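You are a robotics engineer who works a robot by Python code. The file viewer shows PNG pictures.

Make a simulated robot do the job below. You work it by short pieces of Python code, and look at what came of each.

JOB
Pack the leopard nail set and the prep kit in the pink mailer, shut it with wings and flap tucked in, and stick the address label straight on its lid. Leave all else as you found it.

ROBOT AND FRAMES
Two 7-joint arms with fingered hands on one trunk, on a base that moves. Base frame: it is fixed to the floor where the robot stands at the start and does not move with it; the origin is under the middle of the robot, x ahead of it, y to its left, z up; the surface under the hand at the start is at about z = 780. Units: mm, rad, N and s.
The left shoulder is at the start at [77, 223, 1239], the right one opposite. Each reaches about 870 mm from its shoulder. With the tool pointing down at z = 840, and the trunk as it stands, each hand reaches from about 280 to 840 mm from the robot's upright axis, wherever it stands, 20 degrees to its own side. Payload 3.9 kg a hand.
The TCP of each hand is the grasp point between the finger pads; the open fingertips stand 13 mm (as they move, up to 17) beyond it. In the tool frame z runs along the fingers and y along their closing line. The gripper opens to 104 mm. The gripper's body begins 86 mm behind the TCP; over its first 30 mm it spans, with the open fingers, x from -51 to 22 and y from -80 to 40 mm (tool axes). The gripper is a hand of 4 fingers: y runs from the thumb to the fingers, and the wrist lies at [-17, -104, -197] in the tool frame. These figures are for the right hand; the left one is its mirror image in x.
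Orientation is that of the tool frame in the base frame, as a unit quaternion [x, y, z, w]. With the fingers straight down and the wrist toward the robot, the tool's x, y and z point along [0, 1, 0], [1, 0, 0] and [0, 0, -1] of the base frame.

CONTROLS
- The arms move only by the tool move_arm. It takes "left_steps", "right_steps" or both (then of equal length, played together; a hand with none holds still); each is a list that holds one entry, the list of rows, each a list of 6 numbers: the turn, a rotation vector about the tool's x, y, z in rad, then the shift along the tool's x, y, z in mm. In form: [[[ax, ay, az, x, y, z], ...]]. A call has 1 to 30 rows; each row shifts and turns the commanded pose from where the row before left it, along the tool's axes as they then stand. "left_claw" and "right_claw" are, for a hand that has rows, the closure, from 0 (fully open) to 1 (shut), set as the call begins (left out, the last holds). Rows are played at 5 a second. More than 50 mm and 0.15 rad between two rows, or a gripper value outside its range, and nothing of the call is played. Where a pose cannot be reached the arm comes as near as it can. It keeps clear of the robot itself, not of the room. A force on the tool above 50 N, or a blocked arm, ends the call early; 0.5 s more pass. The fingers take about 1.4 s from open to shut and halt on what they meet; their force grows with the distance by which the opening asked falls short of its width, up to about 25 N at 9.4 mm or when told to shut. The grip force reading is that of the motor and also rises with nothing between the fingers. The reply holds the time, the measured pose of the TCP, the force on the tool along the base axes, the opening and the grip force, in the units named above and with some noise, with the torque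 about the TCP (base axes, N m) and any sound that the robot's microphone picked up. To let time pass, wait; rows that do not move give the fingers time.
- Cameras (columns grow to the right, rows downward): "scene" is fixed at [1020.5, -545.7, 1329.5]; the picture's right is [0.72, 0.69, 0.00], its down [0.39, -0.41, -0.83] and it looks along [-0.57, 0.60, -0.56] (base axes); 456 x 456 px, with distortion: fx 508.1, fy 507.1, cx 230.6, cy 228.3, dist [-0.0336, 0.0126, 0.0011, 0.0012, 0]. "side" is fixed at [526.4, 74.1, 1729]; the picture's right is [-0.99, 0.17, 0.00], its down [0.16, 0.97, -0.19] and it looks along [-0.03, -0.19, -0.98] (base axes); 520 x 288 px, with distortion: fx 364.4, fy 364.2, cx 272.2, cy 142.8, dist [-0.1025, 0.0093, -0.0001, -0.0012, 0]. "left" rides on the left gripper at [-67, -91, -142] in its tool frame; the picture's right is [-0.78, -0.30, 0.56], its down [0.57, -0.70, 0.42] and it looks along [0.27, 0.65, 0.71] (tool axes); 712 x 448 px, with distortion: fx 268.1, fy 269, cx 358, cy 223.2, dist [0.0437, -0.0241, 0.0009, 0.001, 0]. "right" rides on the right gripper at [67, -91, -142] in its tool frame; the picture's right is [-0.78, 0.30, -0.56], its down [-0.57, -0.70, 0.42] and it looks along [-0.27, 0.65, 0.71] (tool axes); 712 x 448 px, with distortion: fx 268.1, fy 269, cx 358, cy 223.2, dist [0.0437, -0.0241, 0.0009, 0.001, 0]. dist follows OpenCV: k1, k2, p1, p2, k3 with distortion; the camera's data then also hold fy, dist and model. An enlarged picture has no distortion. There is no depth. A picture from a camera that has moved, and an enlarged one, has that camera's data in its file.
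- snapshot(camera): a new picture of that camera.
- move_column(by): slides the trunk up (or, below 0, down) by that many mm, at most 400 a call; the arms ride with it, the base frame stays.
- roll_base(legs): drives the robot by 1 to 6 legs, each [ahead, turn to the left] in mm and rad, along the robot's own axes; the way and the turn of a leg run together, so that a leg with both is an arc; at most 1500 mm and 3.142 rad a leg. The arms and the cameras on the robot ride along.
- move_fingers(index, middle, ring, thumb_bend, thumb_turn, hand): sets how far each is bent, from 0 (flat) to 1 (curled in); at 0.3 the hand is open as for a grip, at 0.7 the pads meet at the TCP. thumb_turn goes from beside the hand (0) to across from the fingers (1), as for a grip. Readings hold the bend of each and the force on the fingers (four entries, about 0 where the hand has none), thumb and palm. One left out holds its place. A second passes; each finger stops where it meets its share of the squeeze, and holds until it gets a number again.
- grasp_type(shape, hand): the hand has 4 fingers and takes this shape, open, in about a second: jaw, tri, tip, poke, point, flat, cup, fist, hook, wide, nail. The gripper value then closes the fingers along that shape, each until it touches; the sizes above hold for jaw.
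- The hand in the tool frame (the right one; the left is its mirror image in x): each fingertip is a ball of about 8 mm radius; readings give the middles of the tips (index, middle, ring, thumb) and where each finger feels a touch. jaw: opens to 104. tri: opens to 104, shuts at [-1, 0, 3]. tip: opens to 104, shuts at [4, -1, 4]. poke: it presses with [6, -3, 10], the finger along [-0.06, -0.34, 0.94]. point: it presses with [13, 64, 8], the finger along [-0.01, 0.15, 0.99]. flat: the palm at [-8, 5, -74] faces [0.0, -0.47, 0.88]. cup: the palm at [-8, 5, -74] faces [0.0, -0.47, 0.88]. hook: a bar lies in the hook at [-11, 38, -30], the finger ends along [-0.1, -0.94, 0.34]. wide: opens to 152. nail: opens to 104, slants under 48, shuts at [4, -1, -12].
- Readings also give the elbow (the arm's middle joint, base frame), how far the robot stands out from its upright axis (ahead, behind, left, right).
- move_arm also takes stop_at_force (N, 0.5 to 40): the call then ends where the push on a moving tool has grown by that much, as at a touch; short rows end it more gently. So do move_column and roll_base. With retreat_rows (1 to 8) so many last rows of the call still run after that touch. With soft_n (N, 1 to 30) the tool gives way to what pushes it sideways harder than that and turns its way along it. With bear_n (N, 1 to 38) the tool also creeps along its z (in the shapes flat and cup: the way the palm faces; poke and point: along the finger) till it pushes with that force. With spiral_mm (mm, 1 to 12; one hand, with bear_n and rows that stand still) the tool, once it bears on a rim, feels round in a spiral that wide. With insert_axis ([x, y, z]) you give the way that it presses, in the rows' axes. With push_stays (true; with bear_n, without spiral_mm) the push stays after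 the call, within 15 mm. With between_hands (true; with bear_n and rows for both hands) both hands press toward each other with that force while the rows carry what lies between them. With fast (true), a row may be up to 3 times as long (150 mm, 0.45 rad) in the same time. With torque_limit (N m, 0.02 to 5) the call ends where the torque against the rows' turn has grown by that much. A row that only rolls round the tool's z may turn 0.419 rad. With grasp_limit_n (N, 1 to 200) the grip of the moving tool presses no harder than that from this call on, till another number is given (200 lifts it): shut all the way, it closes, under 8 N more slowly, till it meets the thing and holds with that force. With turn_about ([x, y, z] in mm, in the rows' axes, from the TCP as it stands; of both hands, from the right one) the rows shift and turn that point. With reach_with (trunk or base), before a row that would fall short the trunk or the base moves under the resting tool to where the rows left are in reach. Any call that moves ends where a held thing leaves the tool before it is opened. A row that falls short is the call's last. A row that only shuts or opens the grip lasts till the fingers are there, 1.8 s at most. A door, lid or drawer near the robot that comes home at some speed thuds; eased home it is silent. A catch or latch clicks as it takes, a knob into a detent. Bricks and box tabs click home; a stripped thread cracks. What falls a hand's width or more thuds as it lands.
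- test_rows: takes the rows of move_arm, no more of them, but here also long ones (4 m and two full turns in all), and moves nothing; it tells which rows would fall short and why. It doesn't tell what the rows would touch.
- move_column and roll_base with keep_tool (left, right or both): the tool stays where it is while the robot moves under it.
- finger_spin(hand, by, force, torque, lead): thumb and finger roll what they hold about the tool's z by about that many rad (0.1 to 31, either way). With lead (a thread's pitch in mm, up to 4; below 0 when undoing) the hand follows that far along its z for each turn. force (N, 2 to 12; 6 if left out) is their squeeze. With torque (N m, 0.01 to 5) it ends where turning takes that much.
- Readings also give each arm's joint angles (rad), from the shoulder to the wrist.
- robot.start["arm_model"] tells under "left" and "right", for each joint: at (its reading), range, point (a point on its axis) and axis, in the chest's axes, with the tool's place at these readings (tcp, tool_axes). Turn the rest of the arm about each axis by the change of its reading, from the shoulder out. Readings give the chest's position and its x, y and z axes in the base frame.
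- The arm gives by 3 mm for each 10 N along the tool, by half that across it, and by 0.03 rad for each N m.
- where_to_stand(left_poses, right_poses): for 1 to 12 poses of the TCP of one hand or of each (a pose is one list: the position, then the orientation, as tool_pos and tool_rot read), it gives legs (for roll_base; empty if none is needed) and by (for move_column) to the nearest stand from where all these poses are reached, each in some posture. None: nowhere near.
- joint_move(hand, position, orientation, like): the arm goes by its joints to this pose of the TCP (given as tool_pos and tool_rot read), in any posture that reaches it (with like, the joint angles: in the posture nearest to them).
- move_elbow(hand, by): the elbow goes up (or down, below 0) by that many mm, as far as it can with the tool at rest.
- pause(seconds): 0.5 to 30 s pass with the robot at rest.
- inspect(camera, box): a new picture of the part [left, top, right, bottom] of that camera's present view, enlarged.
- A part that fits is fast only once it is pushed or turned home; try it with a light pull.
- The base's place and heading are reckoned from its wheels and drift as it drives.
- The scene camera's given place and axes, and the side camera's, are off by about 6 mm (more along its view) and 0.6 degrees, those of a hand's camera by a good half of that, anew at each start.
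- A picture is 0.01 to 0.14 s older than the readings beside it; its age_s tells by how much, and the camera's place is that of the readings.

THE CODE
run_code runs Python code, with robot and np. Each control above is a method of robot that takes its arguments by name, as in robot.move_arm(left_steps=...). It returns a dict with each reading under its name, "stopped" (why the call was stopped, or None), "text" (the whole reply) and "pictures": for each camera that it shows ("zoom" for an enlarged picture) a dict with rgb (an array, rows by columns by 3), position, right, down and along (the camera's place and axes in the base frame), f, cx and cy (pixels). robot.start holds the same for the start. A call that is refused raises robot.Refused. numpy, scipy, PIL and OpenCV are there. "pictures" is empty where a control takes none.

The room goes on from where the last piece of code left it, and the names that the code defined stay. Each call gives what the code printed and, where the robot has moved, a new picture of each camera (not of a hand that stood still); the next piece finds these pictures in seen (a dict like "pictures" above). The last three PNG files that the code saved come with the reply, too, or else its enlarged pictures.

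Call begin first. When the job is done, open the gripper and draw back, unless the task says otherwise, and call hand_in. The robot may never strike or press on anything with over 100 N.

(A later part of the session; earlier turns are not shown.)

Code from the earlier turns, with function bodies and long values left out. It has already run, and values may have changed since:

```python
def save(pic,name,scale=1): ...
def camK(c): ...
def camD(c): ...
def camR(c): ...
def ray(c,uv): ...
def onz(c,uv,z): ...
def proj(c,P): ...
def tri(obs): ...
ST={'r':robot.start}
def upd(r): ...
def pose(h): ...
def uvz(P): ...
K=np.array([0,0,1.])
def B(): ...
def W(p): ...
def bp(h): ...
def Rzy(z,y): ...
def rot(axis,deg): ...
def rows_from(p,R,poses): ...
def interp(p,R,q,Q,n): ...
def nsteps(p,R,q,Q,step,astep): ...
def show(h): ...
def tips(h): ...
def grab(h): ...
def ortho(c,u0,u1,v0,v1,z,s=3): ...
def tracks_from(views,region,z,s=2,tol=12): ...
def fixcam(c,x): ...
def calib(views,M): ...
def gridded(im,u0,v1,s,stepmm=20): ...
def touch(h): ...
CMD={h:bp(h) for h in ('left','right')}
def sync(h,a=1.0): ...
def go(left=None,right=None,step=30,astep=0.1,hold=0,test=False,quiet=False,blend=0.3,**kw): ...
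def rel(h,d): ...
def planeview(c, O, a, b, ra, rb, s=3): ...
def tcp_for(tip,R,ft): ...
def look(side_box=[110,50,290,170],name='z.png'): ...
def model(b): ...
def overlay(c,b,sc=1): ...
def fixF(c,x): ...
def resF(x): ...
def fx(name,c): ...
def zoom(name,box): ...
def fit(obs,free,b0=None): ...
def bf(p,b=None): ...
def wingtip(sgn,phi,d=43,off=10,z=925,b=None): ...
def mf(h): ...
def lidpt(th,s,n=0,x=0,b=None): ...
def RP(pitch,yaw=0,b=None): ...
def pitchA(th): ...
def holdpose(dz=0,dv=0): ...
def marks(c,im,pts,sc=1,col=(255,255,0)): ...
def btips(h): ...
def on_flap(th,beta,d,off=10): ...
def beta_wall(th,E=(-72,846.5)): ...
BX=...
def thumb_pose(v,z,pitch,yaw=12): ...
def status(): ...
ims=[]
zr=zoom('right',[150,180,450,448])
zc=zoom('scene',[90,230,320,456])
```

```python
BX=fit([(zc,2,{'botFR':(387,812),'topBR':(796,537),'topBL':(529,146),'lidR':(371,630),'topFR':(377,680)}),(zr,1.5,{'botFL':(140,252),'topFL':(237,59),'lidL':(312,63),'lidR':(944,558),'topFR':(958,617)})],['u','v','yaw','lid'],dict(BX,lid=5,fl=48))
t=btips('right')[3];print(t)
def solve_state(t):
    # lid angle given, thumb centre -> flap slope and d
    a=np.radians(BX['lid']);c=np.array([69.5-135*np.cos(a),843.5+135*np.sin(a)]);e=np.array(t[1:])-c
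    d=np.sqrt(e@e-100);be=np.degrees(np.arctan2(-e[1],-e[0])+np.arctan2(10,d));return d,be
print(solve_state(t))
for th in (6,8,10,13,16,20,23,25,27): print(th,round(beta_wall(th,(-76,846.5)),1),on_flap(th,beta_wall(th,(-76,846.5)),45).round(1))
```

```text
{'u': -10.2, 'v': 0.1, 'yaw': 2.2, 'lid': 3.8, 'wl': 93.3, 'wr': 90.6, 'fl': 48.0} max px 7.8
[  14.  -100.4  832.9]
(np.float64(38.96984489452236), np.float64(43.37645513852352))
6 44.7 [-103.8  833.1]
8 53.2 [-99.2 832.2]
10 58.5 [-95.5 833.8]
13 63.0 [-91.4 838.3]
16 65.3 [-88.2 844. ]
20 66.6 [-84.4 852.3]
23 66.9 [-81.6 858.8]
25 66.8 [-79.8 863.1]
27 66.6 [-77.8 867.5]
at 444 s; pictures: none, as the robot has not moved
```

```python
def thumb_to(v,z,pitch=None,n=1,step=2,gain=1.0,hold=3):
    for i in range(n):
        t=btips('right')[3];d=gain*np.array([0,v-t[1],z-t[2]]);p,R=CMD['right']
        R2=R if pitch is None else RP(pitch,12)
        th=np.array(ST['r']['right_fingertips'][3])
        q=p+R@th+rot(K,BX['yaw'])@d-R2@th
        go(right=(q,R2),step=step,astep=0.02,hold=hold,quiet=True,blend=0)
    status()
ims=[]
for th,be in ((8,54),(11,60),(14,64),(17,66),(20,67)):
    thumb_to(*on_flap(th,be,41),pitch=32,gain=0.9)
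    ims.append(zoom('scene',[90,230,320,456])['rgb'])
    if np.linalg.norm(mf('right'))>14: break
touch('right');touch('left')
save(np.hstack(ims[1:4]),'z2.png')
zr=zoom('right',[130,150,430,448]);zc=zoom('scene',[90,230,320,456])
save(overlay(zr,dict(BX,lid=20,fl=87),1.5),'z3.png');save(overlay(zc,dict(BX,lid=20,fl=87),2),'z.png')
```

```text
R [-0.3 -6.4  1.8] thumb [ 15.2 -97.8 834.1] [-3.7, -64.8, -0.7] [0.1, 0.0, 0.1, 0.0, 6.4, 0.1] L [0.2 6.1 0.1] [4.1, 0.0, 0.1, 0.1, 2.0, 0.0]
R [ 0.8 -6.9  1.5] thumb [ 15.1 -92.  837.7] [-3.7, -64.8, -0.7] [0.0, 0.0, 0.0, 0.0, 6.2, 0.1] L [-0.2  7.1  0.1] [4.6, 0.0, 0.0, 0.0, 2.3, 0.0]
R [ 0.8 -6.2  1.5] thumb [ 14.3 -87.3 842.7] [-3.7, -64.8, -0.7] [0.0, 0.1, 0.1, 0.0, 5.5, 0.0] L [-0.1  6.3  0.2] [4.4, 0.1, 0.0, 0.0, 2.2, 0.1]
R [-0.  -4.2  1.5] thumb [ 15.  -83.9 849.1] [-4.3, -63.2, 0.3] [0.0, 0.1, 0.0, 0.0, 3.8, 0.1] L [-0.6  5.   0. ] [3.8, 0.0, 0.1, 0.0, 1.8, 0.0]
R [-0.1 -1.1  0.4] thumb [ 15.6 -76.2 856.4] [-4.2, -58.5, 1.6] [0.0, 0.1, 0.0, 0.0, 0.9, 0.0] L [-0.4  1.8  0.7] [1.0, 0.0, 0.0, 0.0, 0.7, 0.0]
['right_mean force: [-0.54, -0.93, 0.35]', 'right_touch: [-, -, -, [-5.5, -58.2, 9.2]]']
['left_mean force: [0.33, 1.78, 0.74]', 'left_touch: [[-20.7, 46.5, -19.0], -, -, [-11.4, -55.2, -24.4]]']
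at 458 s; pictures: scene, right, left, side, z2.png, z3.png, z.png
```

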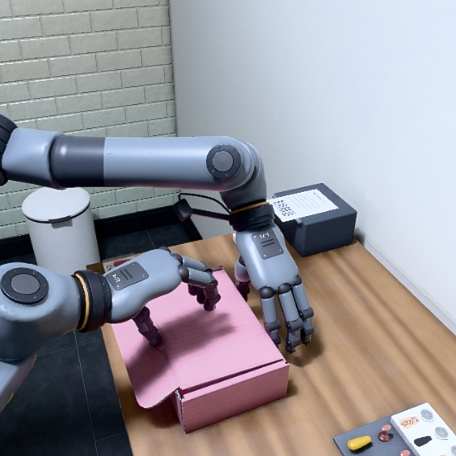

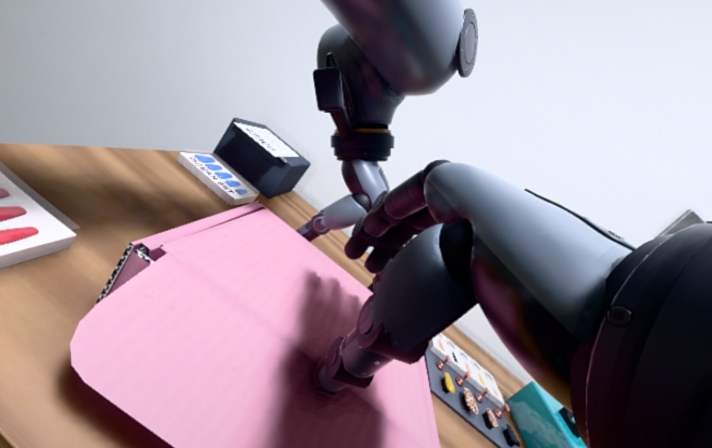

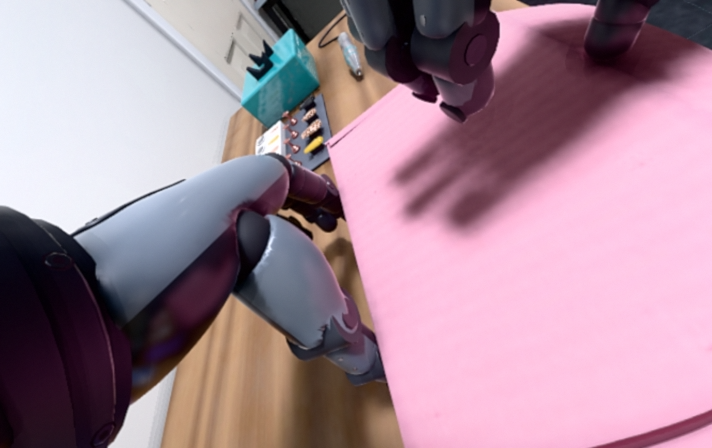

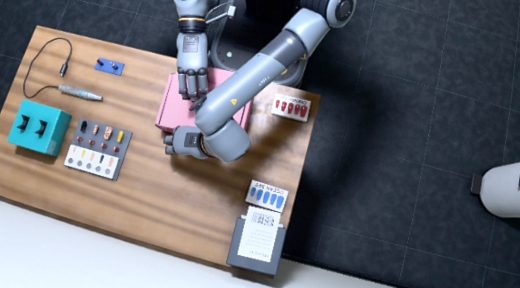

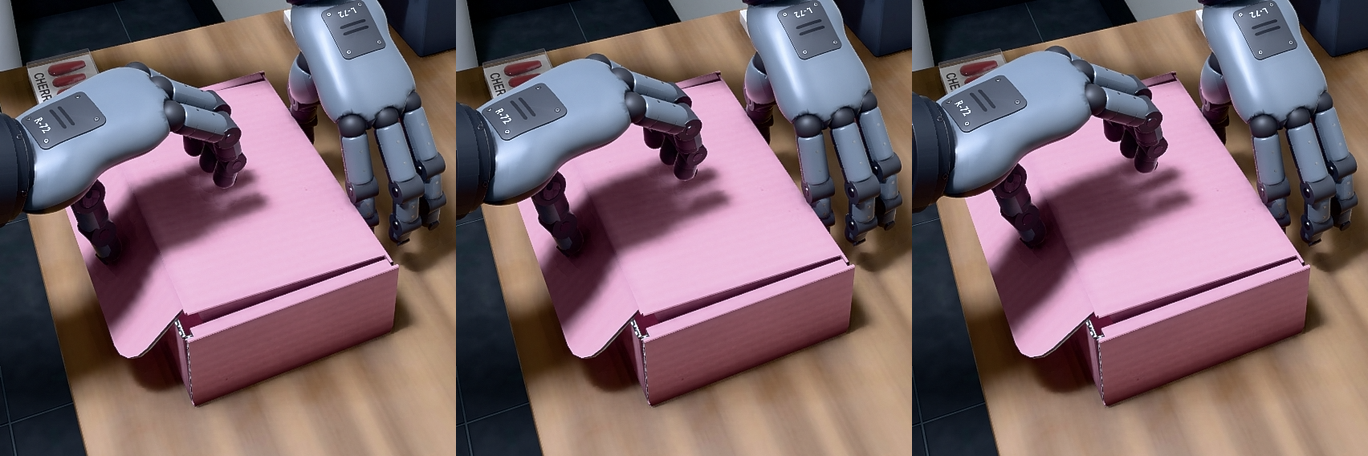

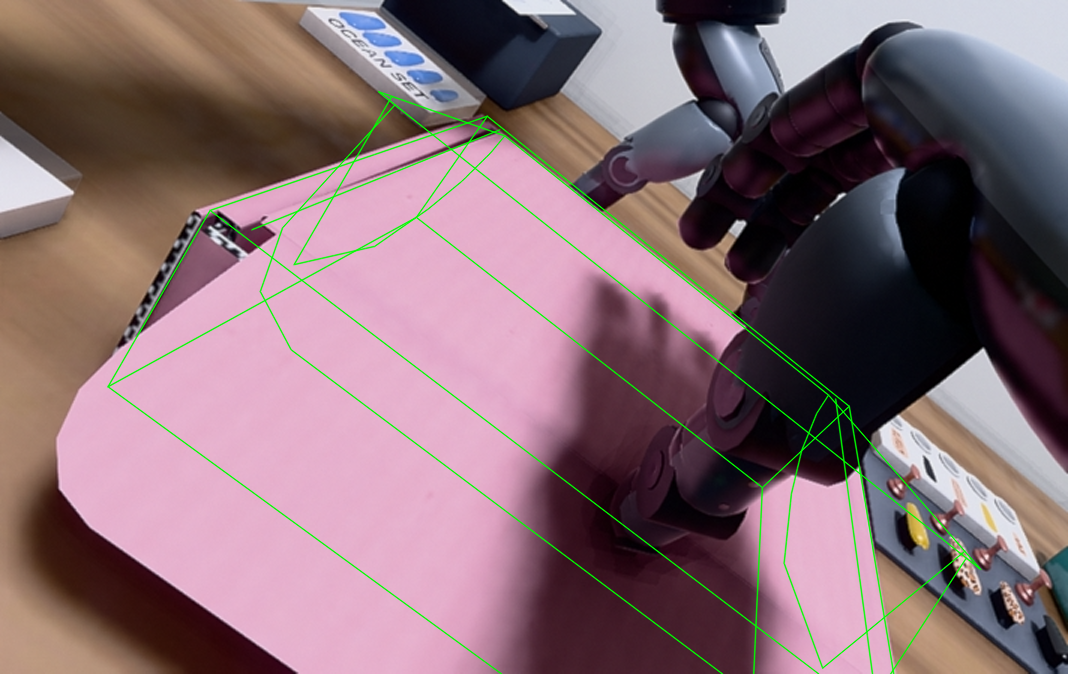

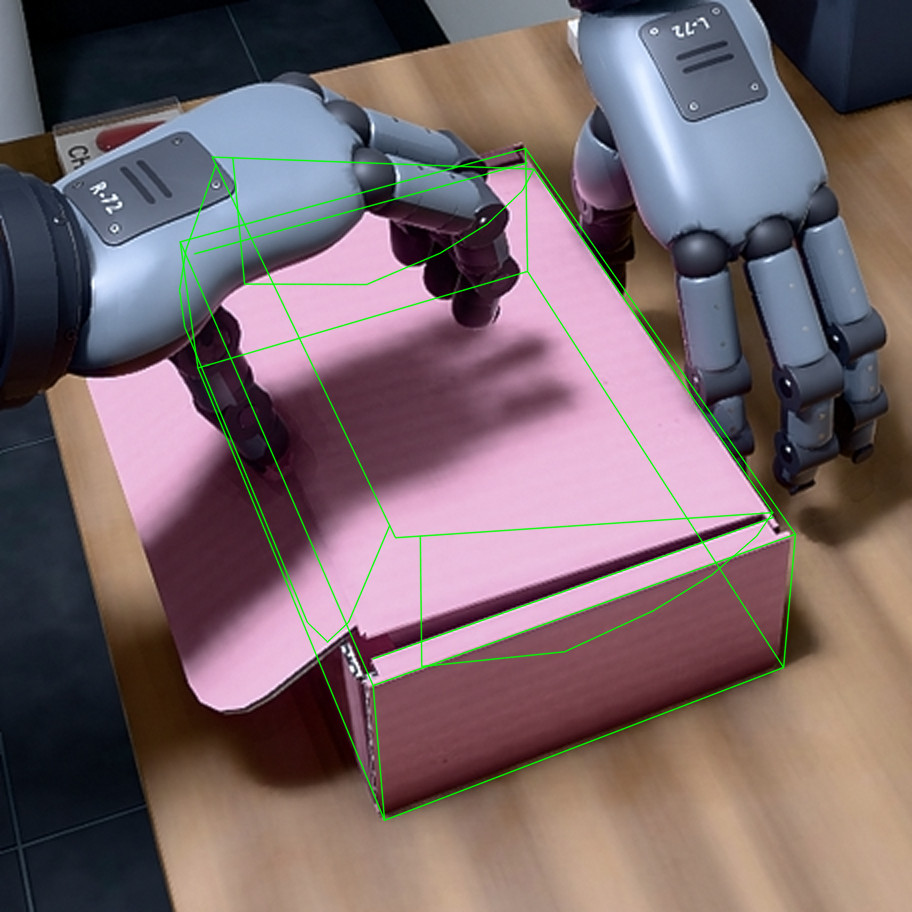

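```python
p,R=CMD['right']
go(right=[(p+[0,-3,25],None),(p+[0,-10,75],None),(p+[10,-75,70],RP(30,12))],step=6,hold=3,blend=0.5);status()
zr=zoom('right',[60,130,400,448]);zc=zoom('scene',[90,210,336,456])
save(overlay(zr,dict(BX,lid=25,fl=33),1.5),'z3.png');save(overlay(zc,dict(BX,lid=25,fl=33),2),'z.png')
```

```text
right pos [   2.9 -104.2  958.6] z [-0.13  0.5  -0.86] y [-0.21  0.83  0.52] F [0.5 1.1 0.5] w 63.0 g 0.1 ff [0.0, 0.1, 0.0, 0.0, 0.0, 0.1] q [ 0.04  0.59 -1.06  2.28 -0.69 -1.07  1.11]
R [ 0.  -0.2 -0.2] thumb [  23.9 -150.3  927.7] [-5.1, -56.8, 1.7] [0.0, 0.1, 0.0, 0.0, 0.0, 0.1] L [-0.4  0.2 -0.1] [0.0, 0.1, 0.0, 0.0, 0.1, 0.0]
at 466 s; pictures: scene, right, side, z3.png, z.png
```

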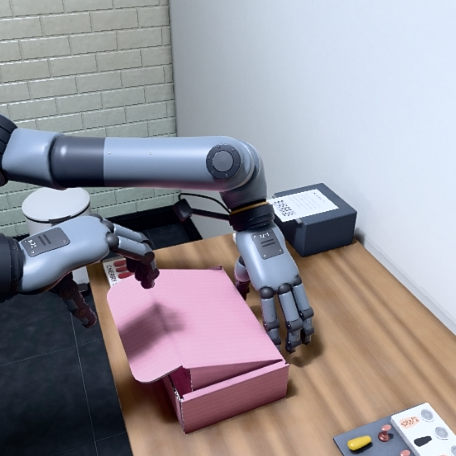

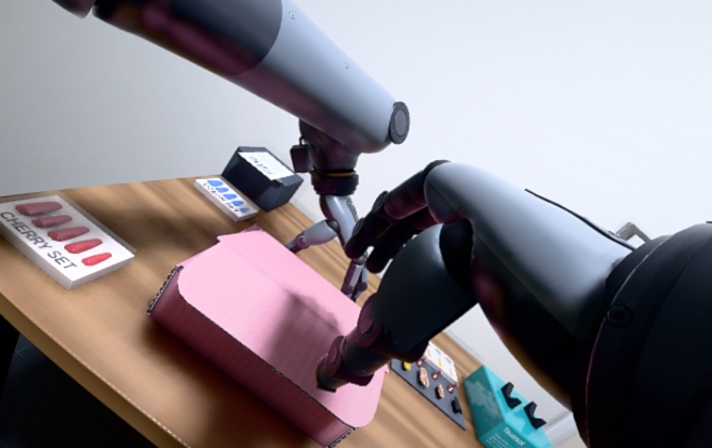

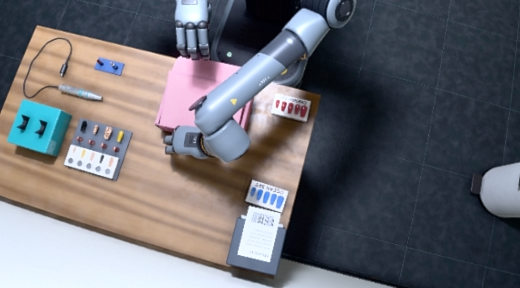

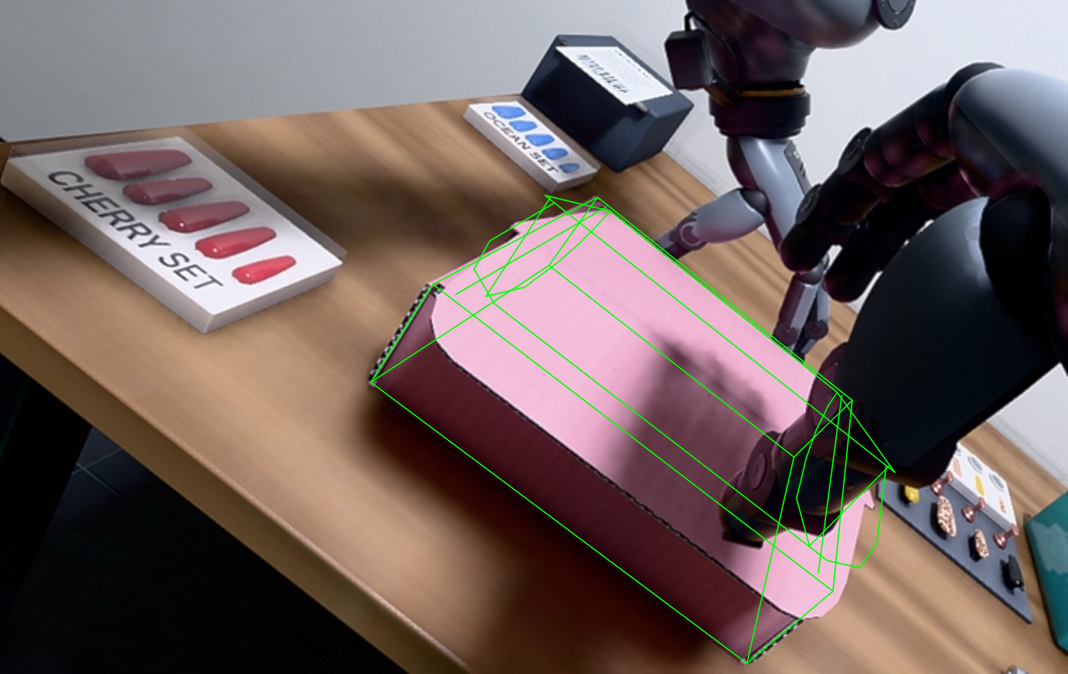

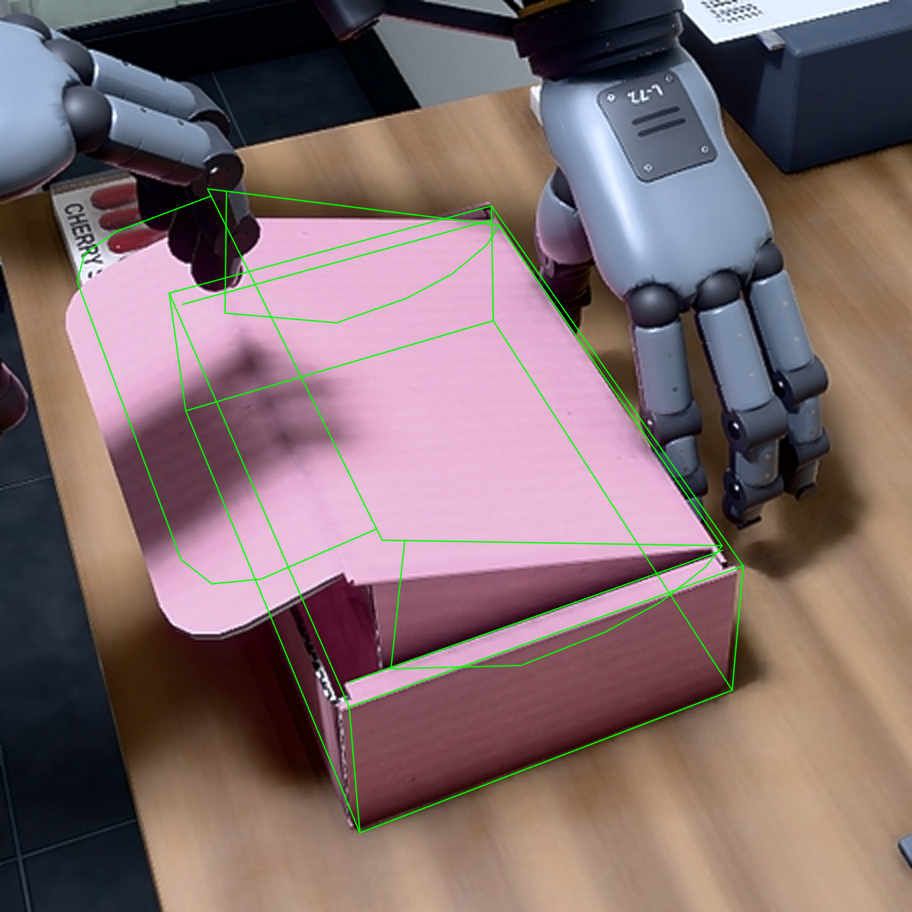

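```python
BX=fit([(zc,2,{'lidR':(353,583),'fR3':(197,636),'fL3':(67,322),'wR1':(383,667),'botFR':(357,831),'topBR':(739,570),'topFR':(344,705)}),(zr,1.5,{'lidL':(510,228),'lidR':(872,508),'fL3':(437,343),'fR3':(797,617),'botFL':(370,382),'botFR':(746,662)})],['u','v','yaw','lid','fl'],dict(BX,lid=17,fl=30))
def tipof(th,ph):
    a=np.radians(th);b=np.radians(ph-th);return np.array([69.5-135*np.cos(a)-58*np.cos(b),843.5+135*np.sin(a)-58*np.sin(b)])
print(tipof(BX['lid'],BX['fl']))
r=upd(robot.move_fingers(hand='right',index=0.45,middle=0.45,ring=0.45,thumb_bend=0.15,thumb_turn=1.0));print(r['right_fingertips'],r['right_bend'])
save(overlay(zc,BX,2),'z.png')
save(zoom('scene',[0,230,200,430]),'z2.png',1.5)
```

```text
{'u': -10.6, 'v': -1.0, 'yaw': 1.9, 'lid': 17.4, 'wl': 93.3, 'wr': 90.6, 'fl': 29.7} max px 32.4
[-115.966  871.586]
[[10.1, 40.0, 4.5], [-11.8, 39.5, 3.8], [-32.9, 39.8, -0.2], [0.7, -70.8, -3.7]] [0.45, 0.45, 0.46, 0.18, 0.96]
at 470 s; pictures: scene, right, side, z.png, z2.png
```

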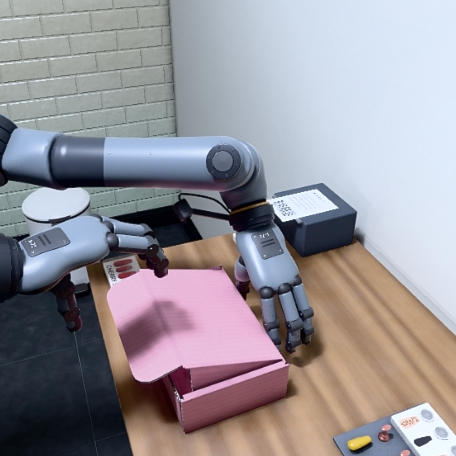

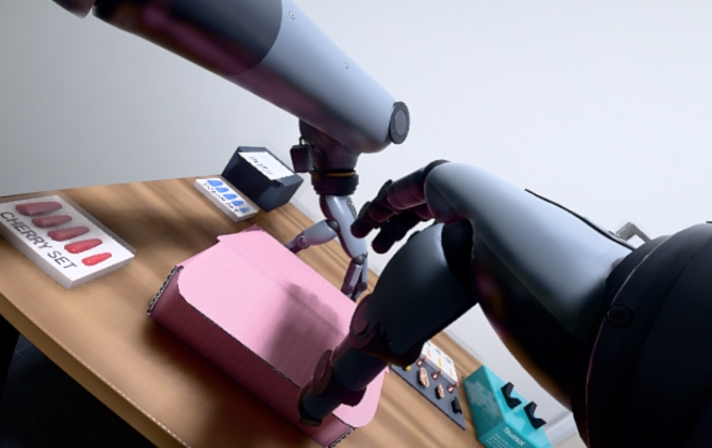

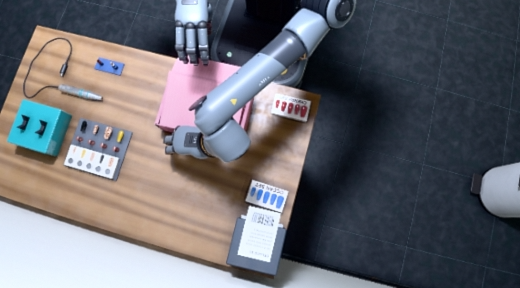

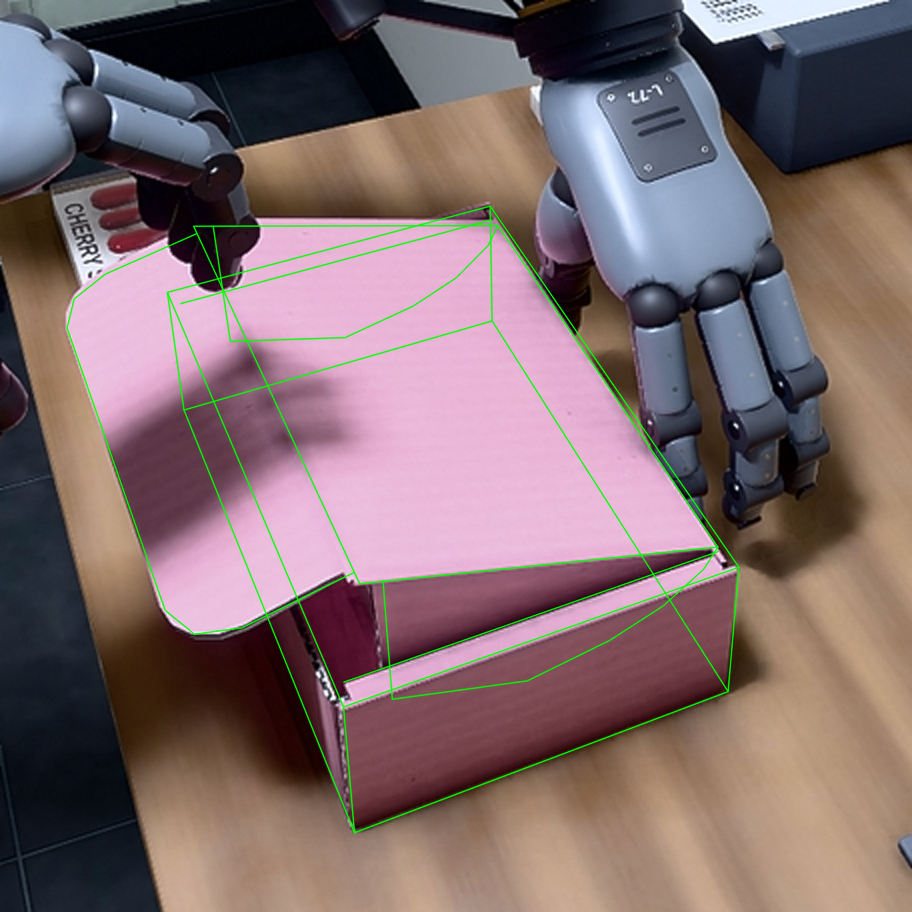

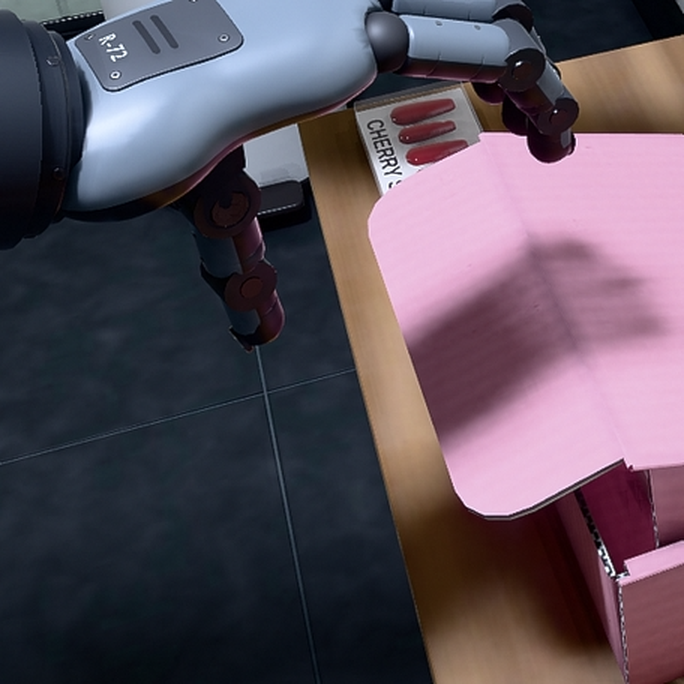

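```python
UX=1
TH=np.array(ST['r']['right_fingertips'][3])
go(right=[thumb_pose(-150,900,22,8),thumb_pose(-138,870,20,8)],step=10,hold=2,blend=0.6);status()
go(right=thumb_pose(-134,870,20,8),step=3,hold=2,blend=0.6,quiet=True);status()
go(right=thumb_pose(-120,870,20,8),step=1.5,stop_at_force=3);status();touch('right')
save(zoom('right',[200,280,440,448]),'z3.png',1.5);save(zoom('scene',[60,270,240,450]),'z.png',1.5)
```

```text
right pos [-16.4 -71.3 889.9] z [-0.07  0.34 -0.94] y [-0.16  0.92  0.35] F [-0.1 -0.1  0.1] w 97.7 g 0.0 ff [0.0, 0.0, 0.0, 0.0, 0.0, 0.1] q [ 0.14  0.42 -1.04  2.03 -0.52 -1.15  1.09]
R [0.1 0.2 0. ] thumb [   0.8 -137.8  868.8] [0.4, -71.4, -3.9] [0.0, 0.0, 0.0, 0.0, 0.0, 0.1] L [-0.4  0.   0.5] [0.1, 0.0, 0.0, 0.0, 0.0, 0.0]
R [-0.1 -0.6 -0. ] thumb [   2.4 -134.4  868.1] [0.4, -71.4, -3.9] [0.0, 0.1, 0.0, 0.0, 0.0, 0.0] L [-0.1  0.  -0.2] [0.1, 0.0, 0.0, 0.0, 0.2, 0.0]
STOPPED: stopped in row 10 (right hand): the force on the tool changed by as much as was asked; the commanded pose now lies on the row's line, as far along as the tool got
right pos [-17.1 -55.5 890.6] z [-0.05  0.34 -0.94] y [-0.16  0.93  0.34] F [-0.6 -1.3  0.2] w 96.9 g 0.0 ff [0.0, 0.0, 0.0, 0.0, 0.4, 0.1] q [ 0.18  0.4  -1.02  1.99 -0.48 -1.15  1.07]
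R [-0.6 -1.3  0.2] thumb [   0.3 -121.9  870.2] [0.8, -71.1, -4.0] [0.0, 0.0, 0.0, 0.0, 0.4, 0.1] L [0.5 1.3 0.2] [0.6, 0.0, 0.0, 0.0, 0.4, 0.0]
['right_touch: [-, -, -, [-0.3, -63.3, -4.7]]']
at 480 s; pictures: scene, right, side, z3.png, z.png
```

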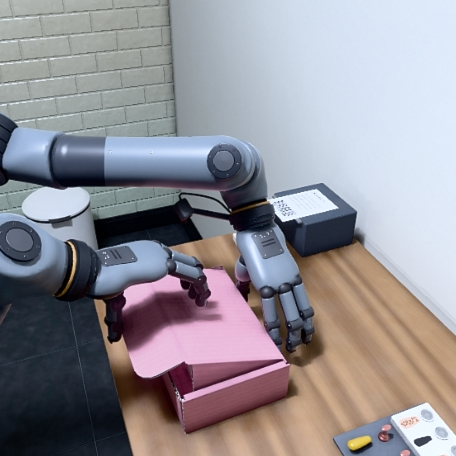

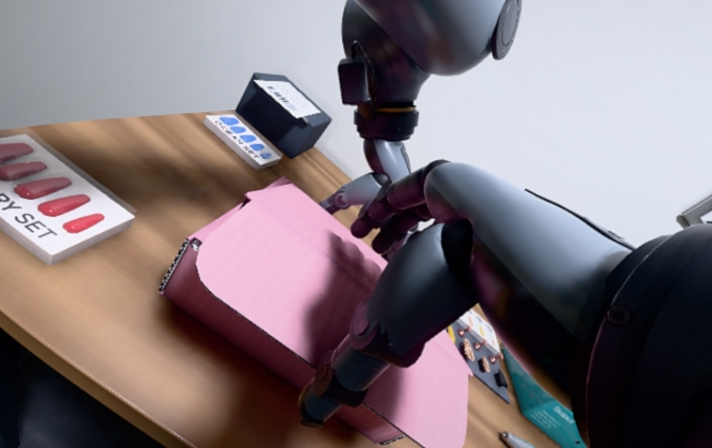

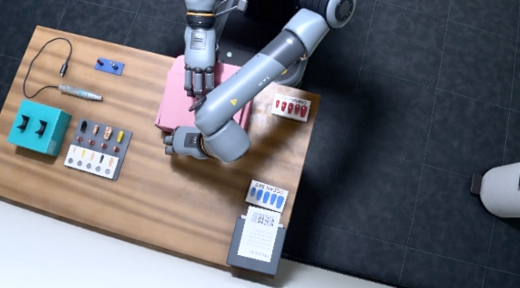

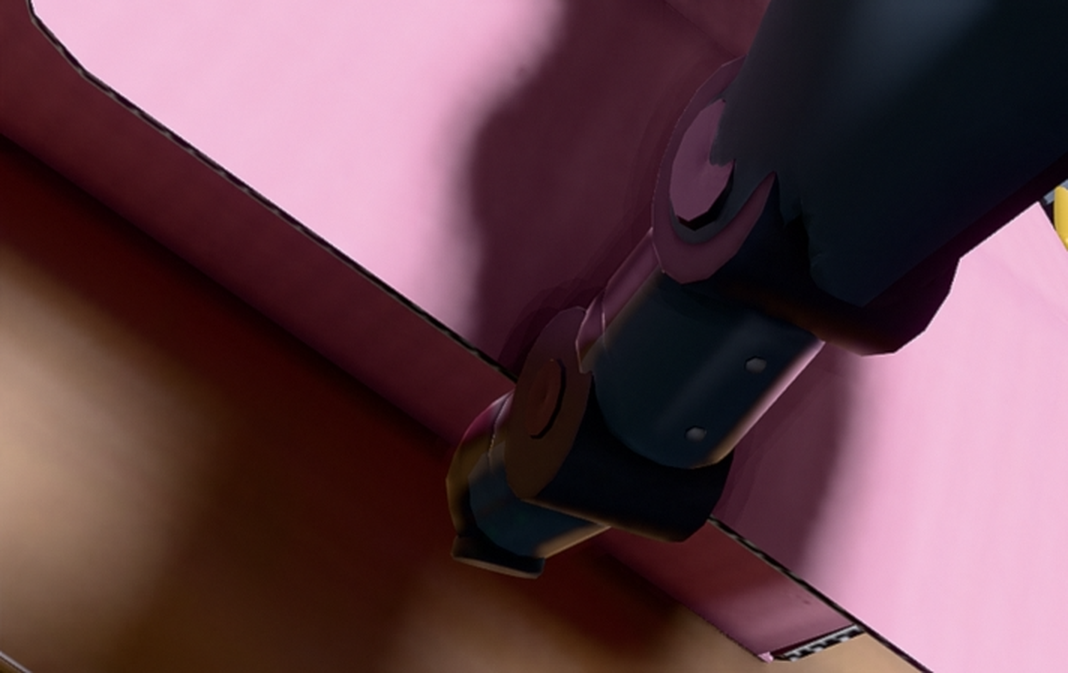

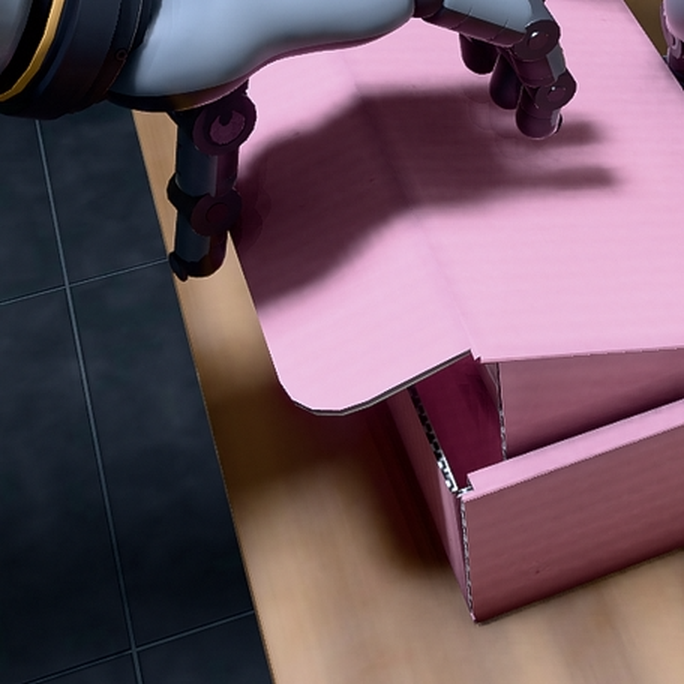

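```python
def thumb_to(v,z,pitch=None,n=1,step=2,gain=1.0,hold=3,yaw=8):
    for i in range(n):
        t=btips('right')[3];d=gain*np.array([0.5*(UX-t[0]),v-t[1],z-t[2]]);p,R=CMD['right']
        R2=R if pitch is None else RP(pitch,yaw)
        th=np.array(ST['r']['right_fingertips'][3])
        q=p+R@th+rot(K,BX['yaw'])@d-R2@th
        go(right=(q,R2),step=step,astep=0.02,hold=hold,quiet=True,blend=0)
    status()
def contact(h='right',i=3):
    for l in ST['r']['text'].split('\n'):
        if l.startswith(h+'_touch'):
            v=eval(l.split(':')[1].replace('-,','None,').replace('-]','None]'))[i]
            if v is None: return None
            p,R=bp(h);return (rot(K,-BX['yaw'])@(p+R@np.array(v)-bf([0,0,0]))).round(1)
thumb_to(-129,871,18);thumb_to(-129,874.5,18)
ims=[]
for v,z in ((-121,874.5),(-116,874),(-111,872.5),(-105,870.5)):
    thumb_to(v,z);print('  contact',contact())
    ims.append(zoom('scene',[90,230,320,456])['rgb'])
    if np.linalg.norm(mf('right'))>20: break
save(np.hstack(ims[-3:]),'z2.png')
save(zoom('right',[150,200,450,448]),'z3.png',1.5)
```

```text
R [-0.1 -0.2  0. ] thumb [   1.8 -121.1  871.5] [-0.3, -63.7, -1.4] [0.0, 0.1, 0.0, 0.0, 0.1, 0.0] L [-0.5  0.6  0. ] [0.2, 0.0, 0.0, 0.0, 0.0, 0.1]
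R [-0.2  0.2 -0.4] thumb [   0.9 -130.6  874.2] [-0.3, -63.7, -1.4] [0.1, 0.0, 0.0, 0.0, 0.1, 0.0] L [-0.3  0.1  0.3] [0.1, 0.0, 0.0, 0.1, 0.1, 0.0]
R [ 0.3 -2.   0.5] thumb [   1.6 -122.   874.1] [-0.2, -65.7, -1.5] [0.0, 0.1, 0.0, 0.0, 1.8, 0.1] L [-0.2  1.3 -0.3] [0.7, 0.0, 0.1, 0.0, 0.7, 0.1]
  contact [   0.6 -114.5  883.3]
R [-0.4 -3.2  0.8] thumb [   0.4 -117.6  874.9] [0.0, -67.8, -2.0] [0.0, 0.0, 0.1, 0.1, 3.3, 0.0] L [0.3 3.  0. ] [1.4, 0.0, 0.0, 0.0, 1.8, 0.0]
  contact [  -0.7 -110.   884.5]
R [-0.2 -4.7  1. ] thumb [  -0.3 -113.4  869.8] [-0.1, -69.0, -1.5] [0.0, 0.0, 0.1, 0.0, 5.1, 0.1] L [ 0.3  4.4 -0.5] [2.5, 0.0, 0.0, 0.0, 2.0, 0.1]
  contact [  -1.8 -105.5  879.9]
R [-0.1 -4.6  1. ] thumb [  -0.9 -104.5  872.1] [1.0, -67.7, -1.9] [0.0, 0.1, 0.1, 0.0, 5.0, 0.0] L [-0.4  4.7 -0.2] [2.9, 0.0, 0.0, 0.1, 1.7, 0.0]
  contact [ -1.  -96.3 881.3]
at 495 s; pictures: scene, right, side, z2.png, z3.png
```

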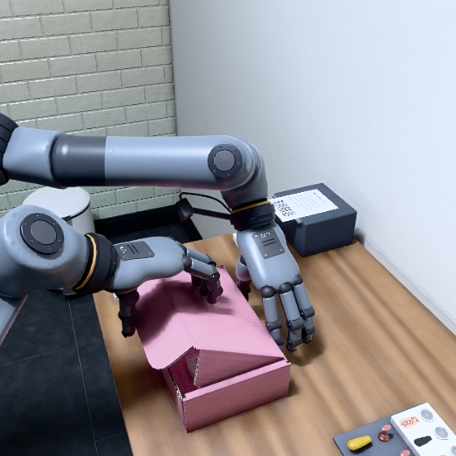

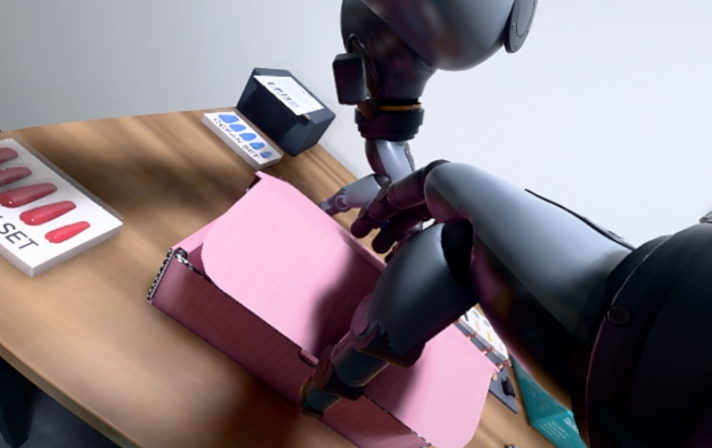

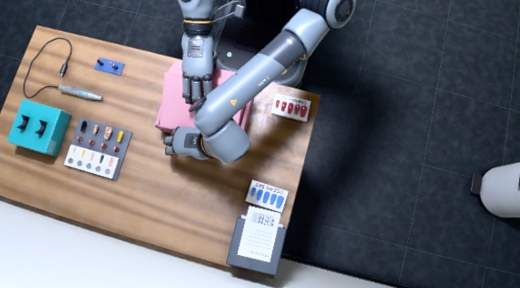

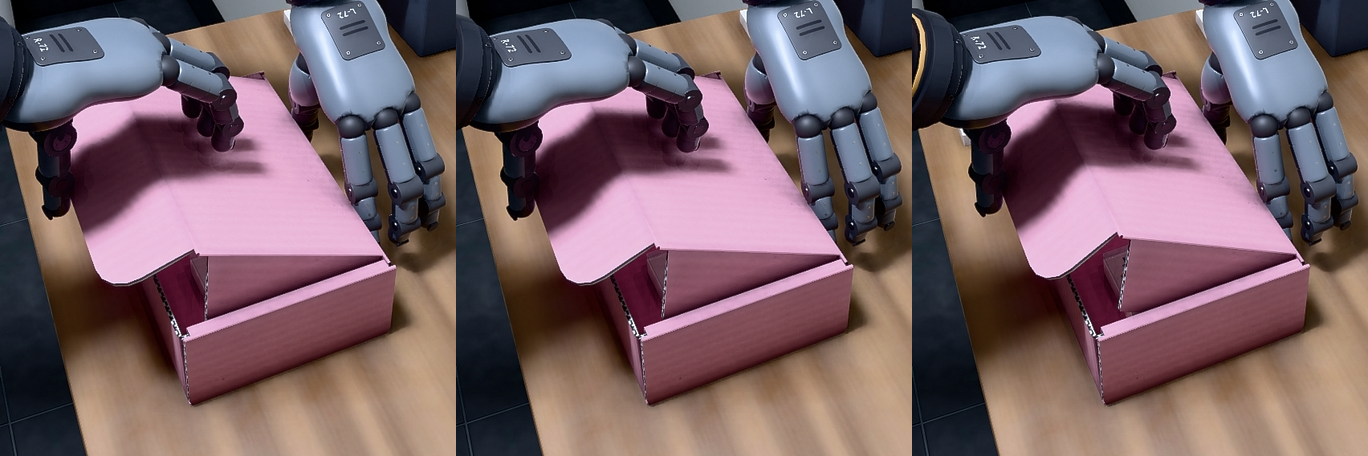

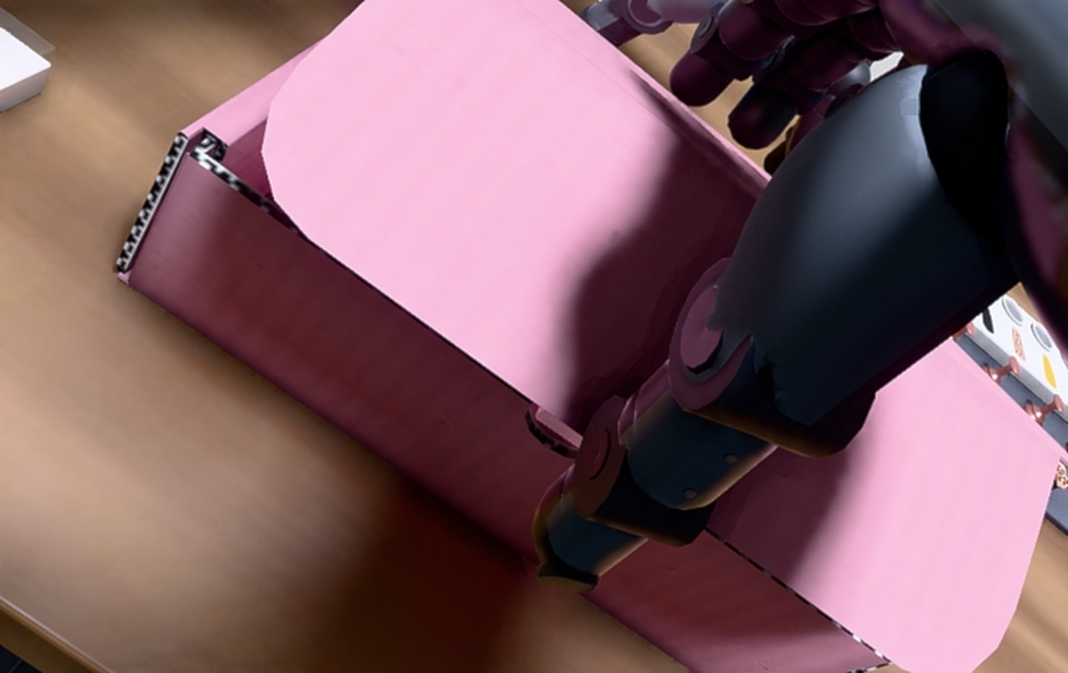

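```python
ims=[]
for v,z in ((-98,868),(-91,864),(-85,860),(-79,857)):
    thumb_to(v,z);print('  contact',contact(),btips('right')[0])
    ims.append(zoom('scene',[90,230,320,456])['rgb'])
    if np.linalg.norm(mf('right'))>14: break
zr=zoom('right',[130,180,430,448]);zc=zoom('scene',[130,290,260,440])
save(np.hstack(ims[-3:]),'z2.png')
save(overlay(zr,dict(BX,lid=31,fl=95),1.5),'z3.png');save(overlay(zc,dict(BX,lid=31,fl=95),2),'z.png')
```

```text
R [-0.9 -4.1  0.5] thumb [  0.7 -96.1 867.4] [1.0, -67.7, -1.9] [0.1, 0.0, 0.0, 0.1, 4.0, 0.1] L [ 0.6  3.9 -0.2] [2.6, 0.0, 0.0, 0.0, 1.1, 0.1]
  contact [  1.  -88.7 877. ] [-23.1   6.  894.3]
R [-0.1 -3.7  0.4] thumb [  0.6 -90.6 864.1] [0.3, -66.9, -2.6] [0.2, 0.0, 0.0, 0.0, 3.5, 0.0] L [ 0.   3.7 -0.3] [1.9, 0.0, 0.0, 0.1, 1.4, 0.1]
  contact [ -0.1 -83.2 873.3] [-24.   10.8 890.6]
R [-0.1 -3.1  0.4] thumb [  1.8 -84.4 860.3] [0.0, -66.5, -1.5] [0.2, 0.0, 0.1, 0.1, 3.1, 0.1] L [ 0.2  3.4 -0.2] [1.9, 0.0, 0.1, 0.1, 1.3, 0.0]
  contact [  0.5 -77.5 870.3] [-23.1  16.1 887.7]
R [ 0.2 -3.   0.2] thumb [  2.1 -80.1 857.5] [0.0, -66.5, -1.5] [0.1, 0.0, 0.0, 0.0, 2.8, 0.0] L [-0.3  3.   0. ] [1.7, 0.0, 0.0, 0.0, 1.0, 0.0]
  contact [  1.4 -73.3 867.9] [-22.7  20.5 884.9]
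at 508 s; pictures: scene, right, left, side, z2.png, z3.png, z.png
```

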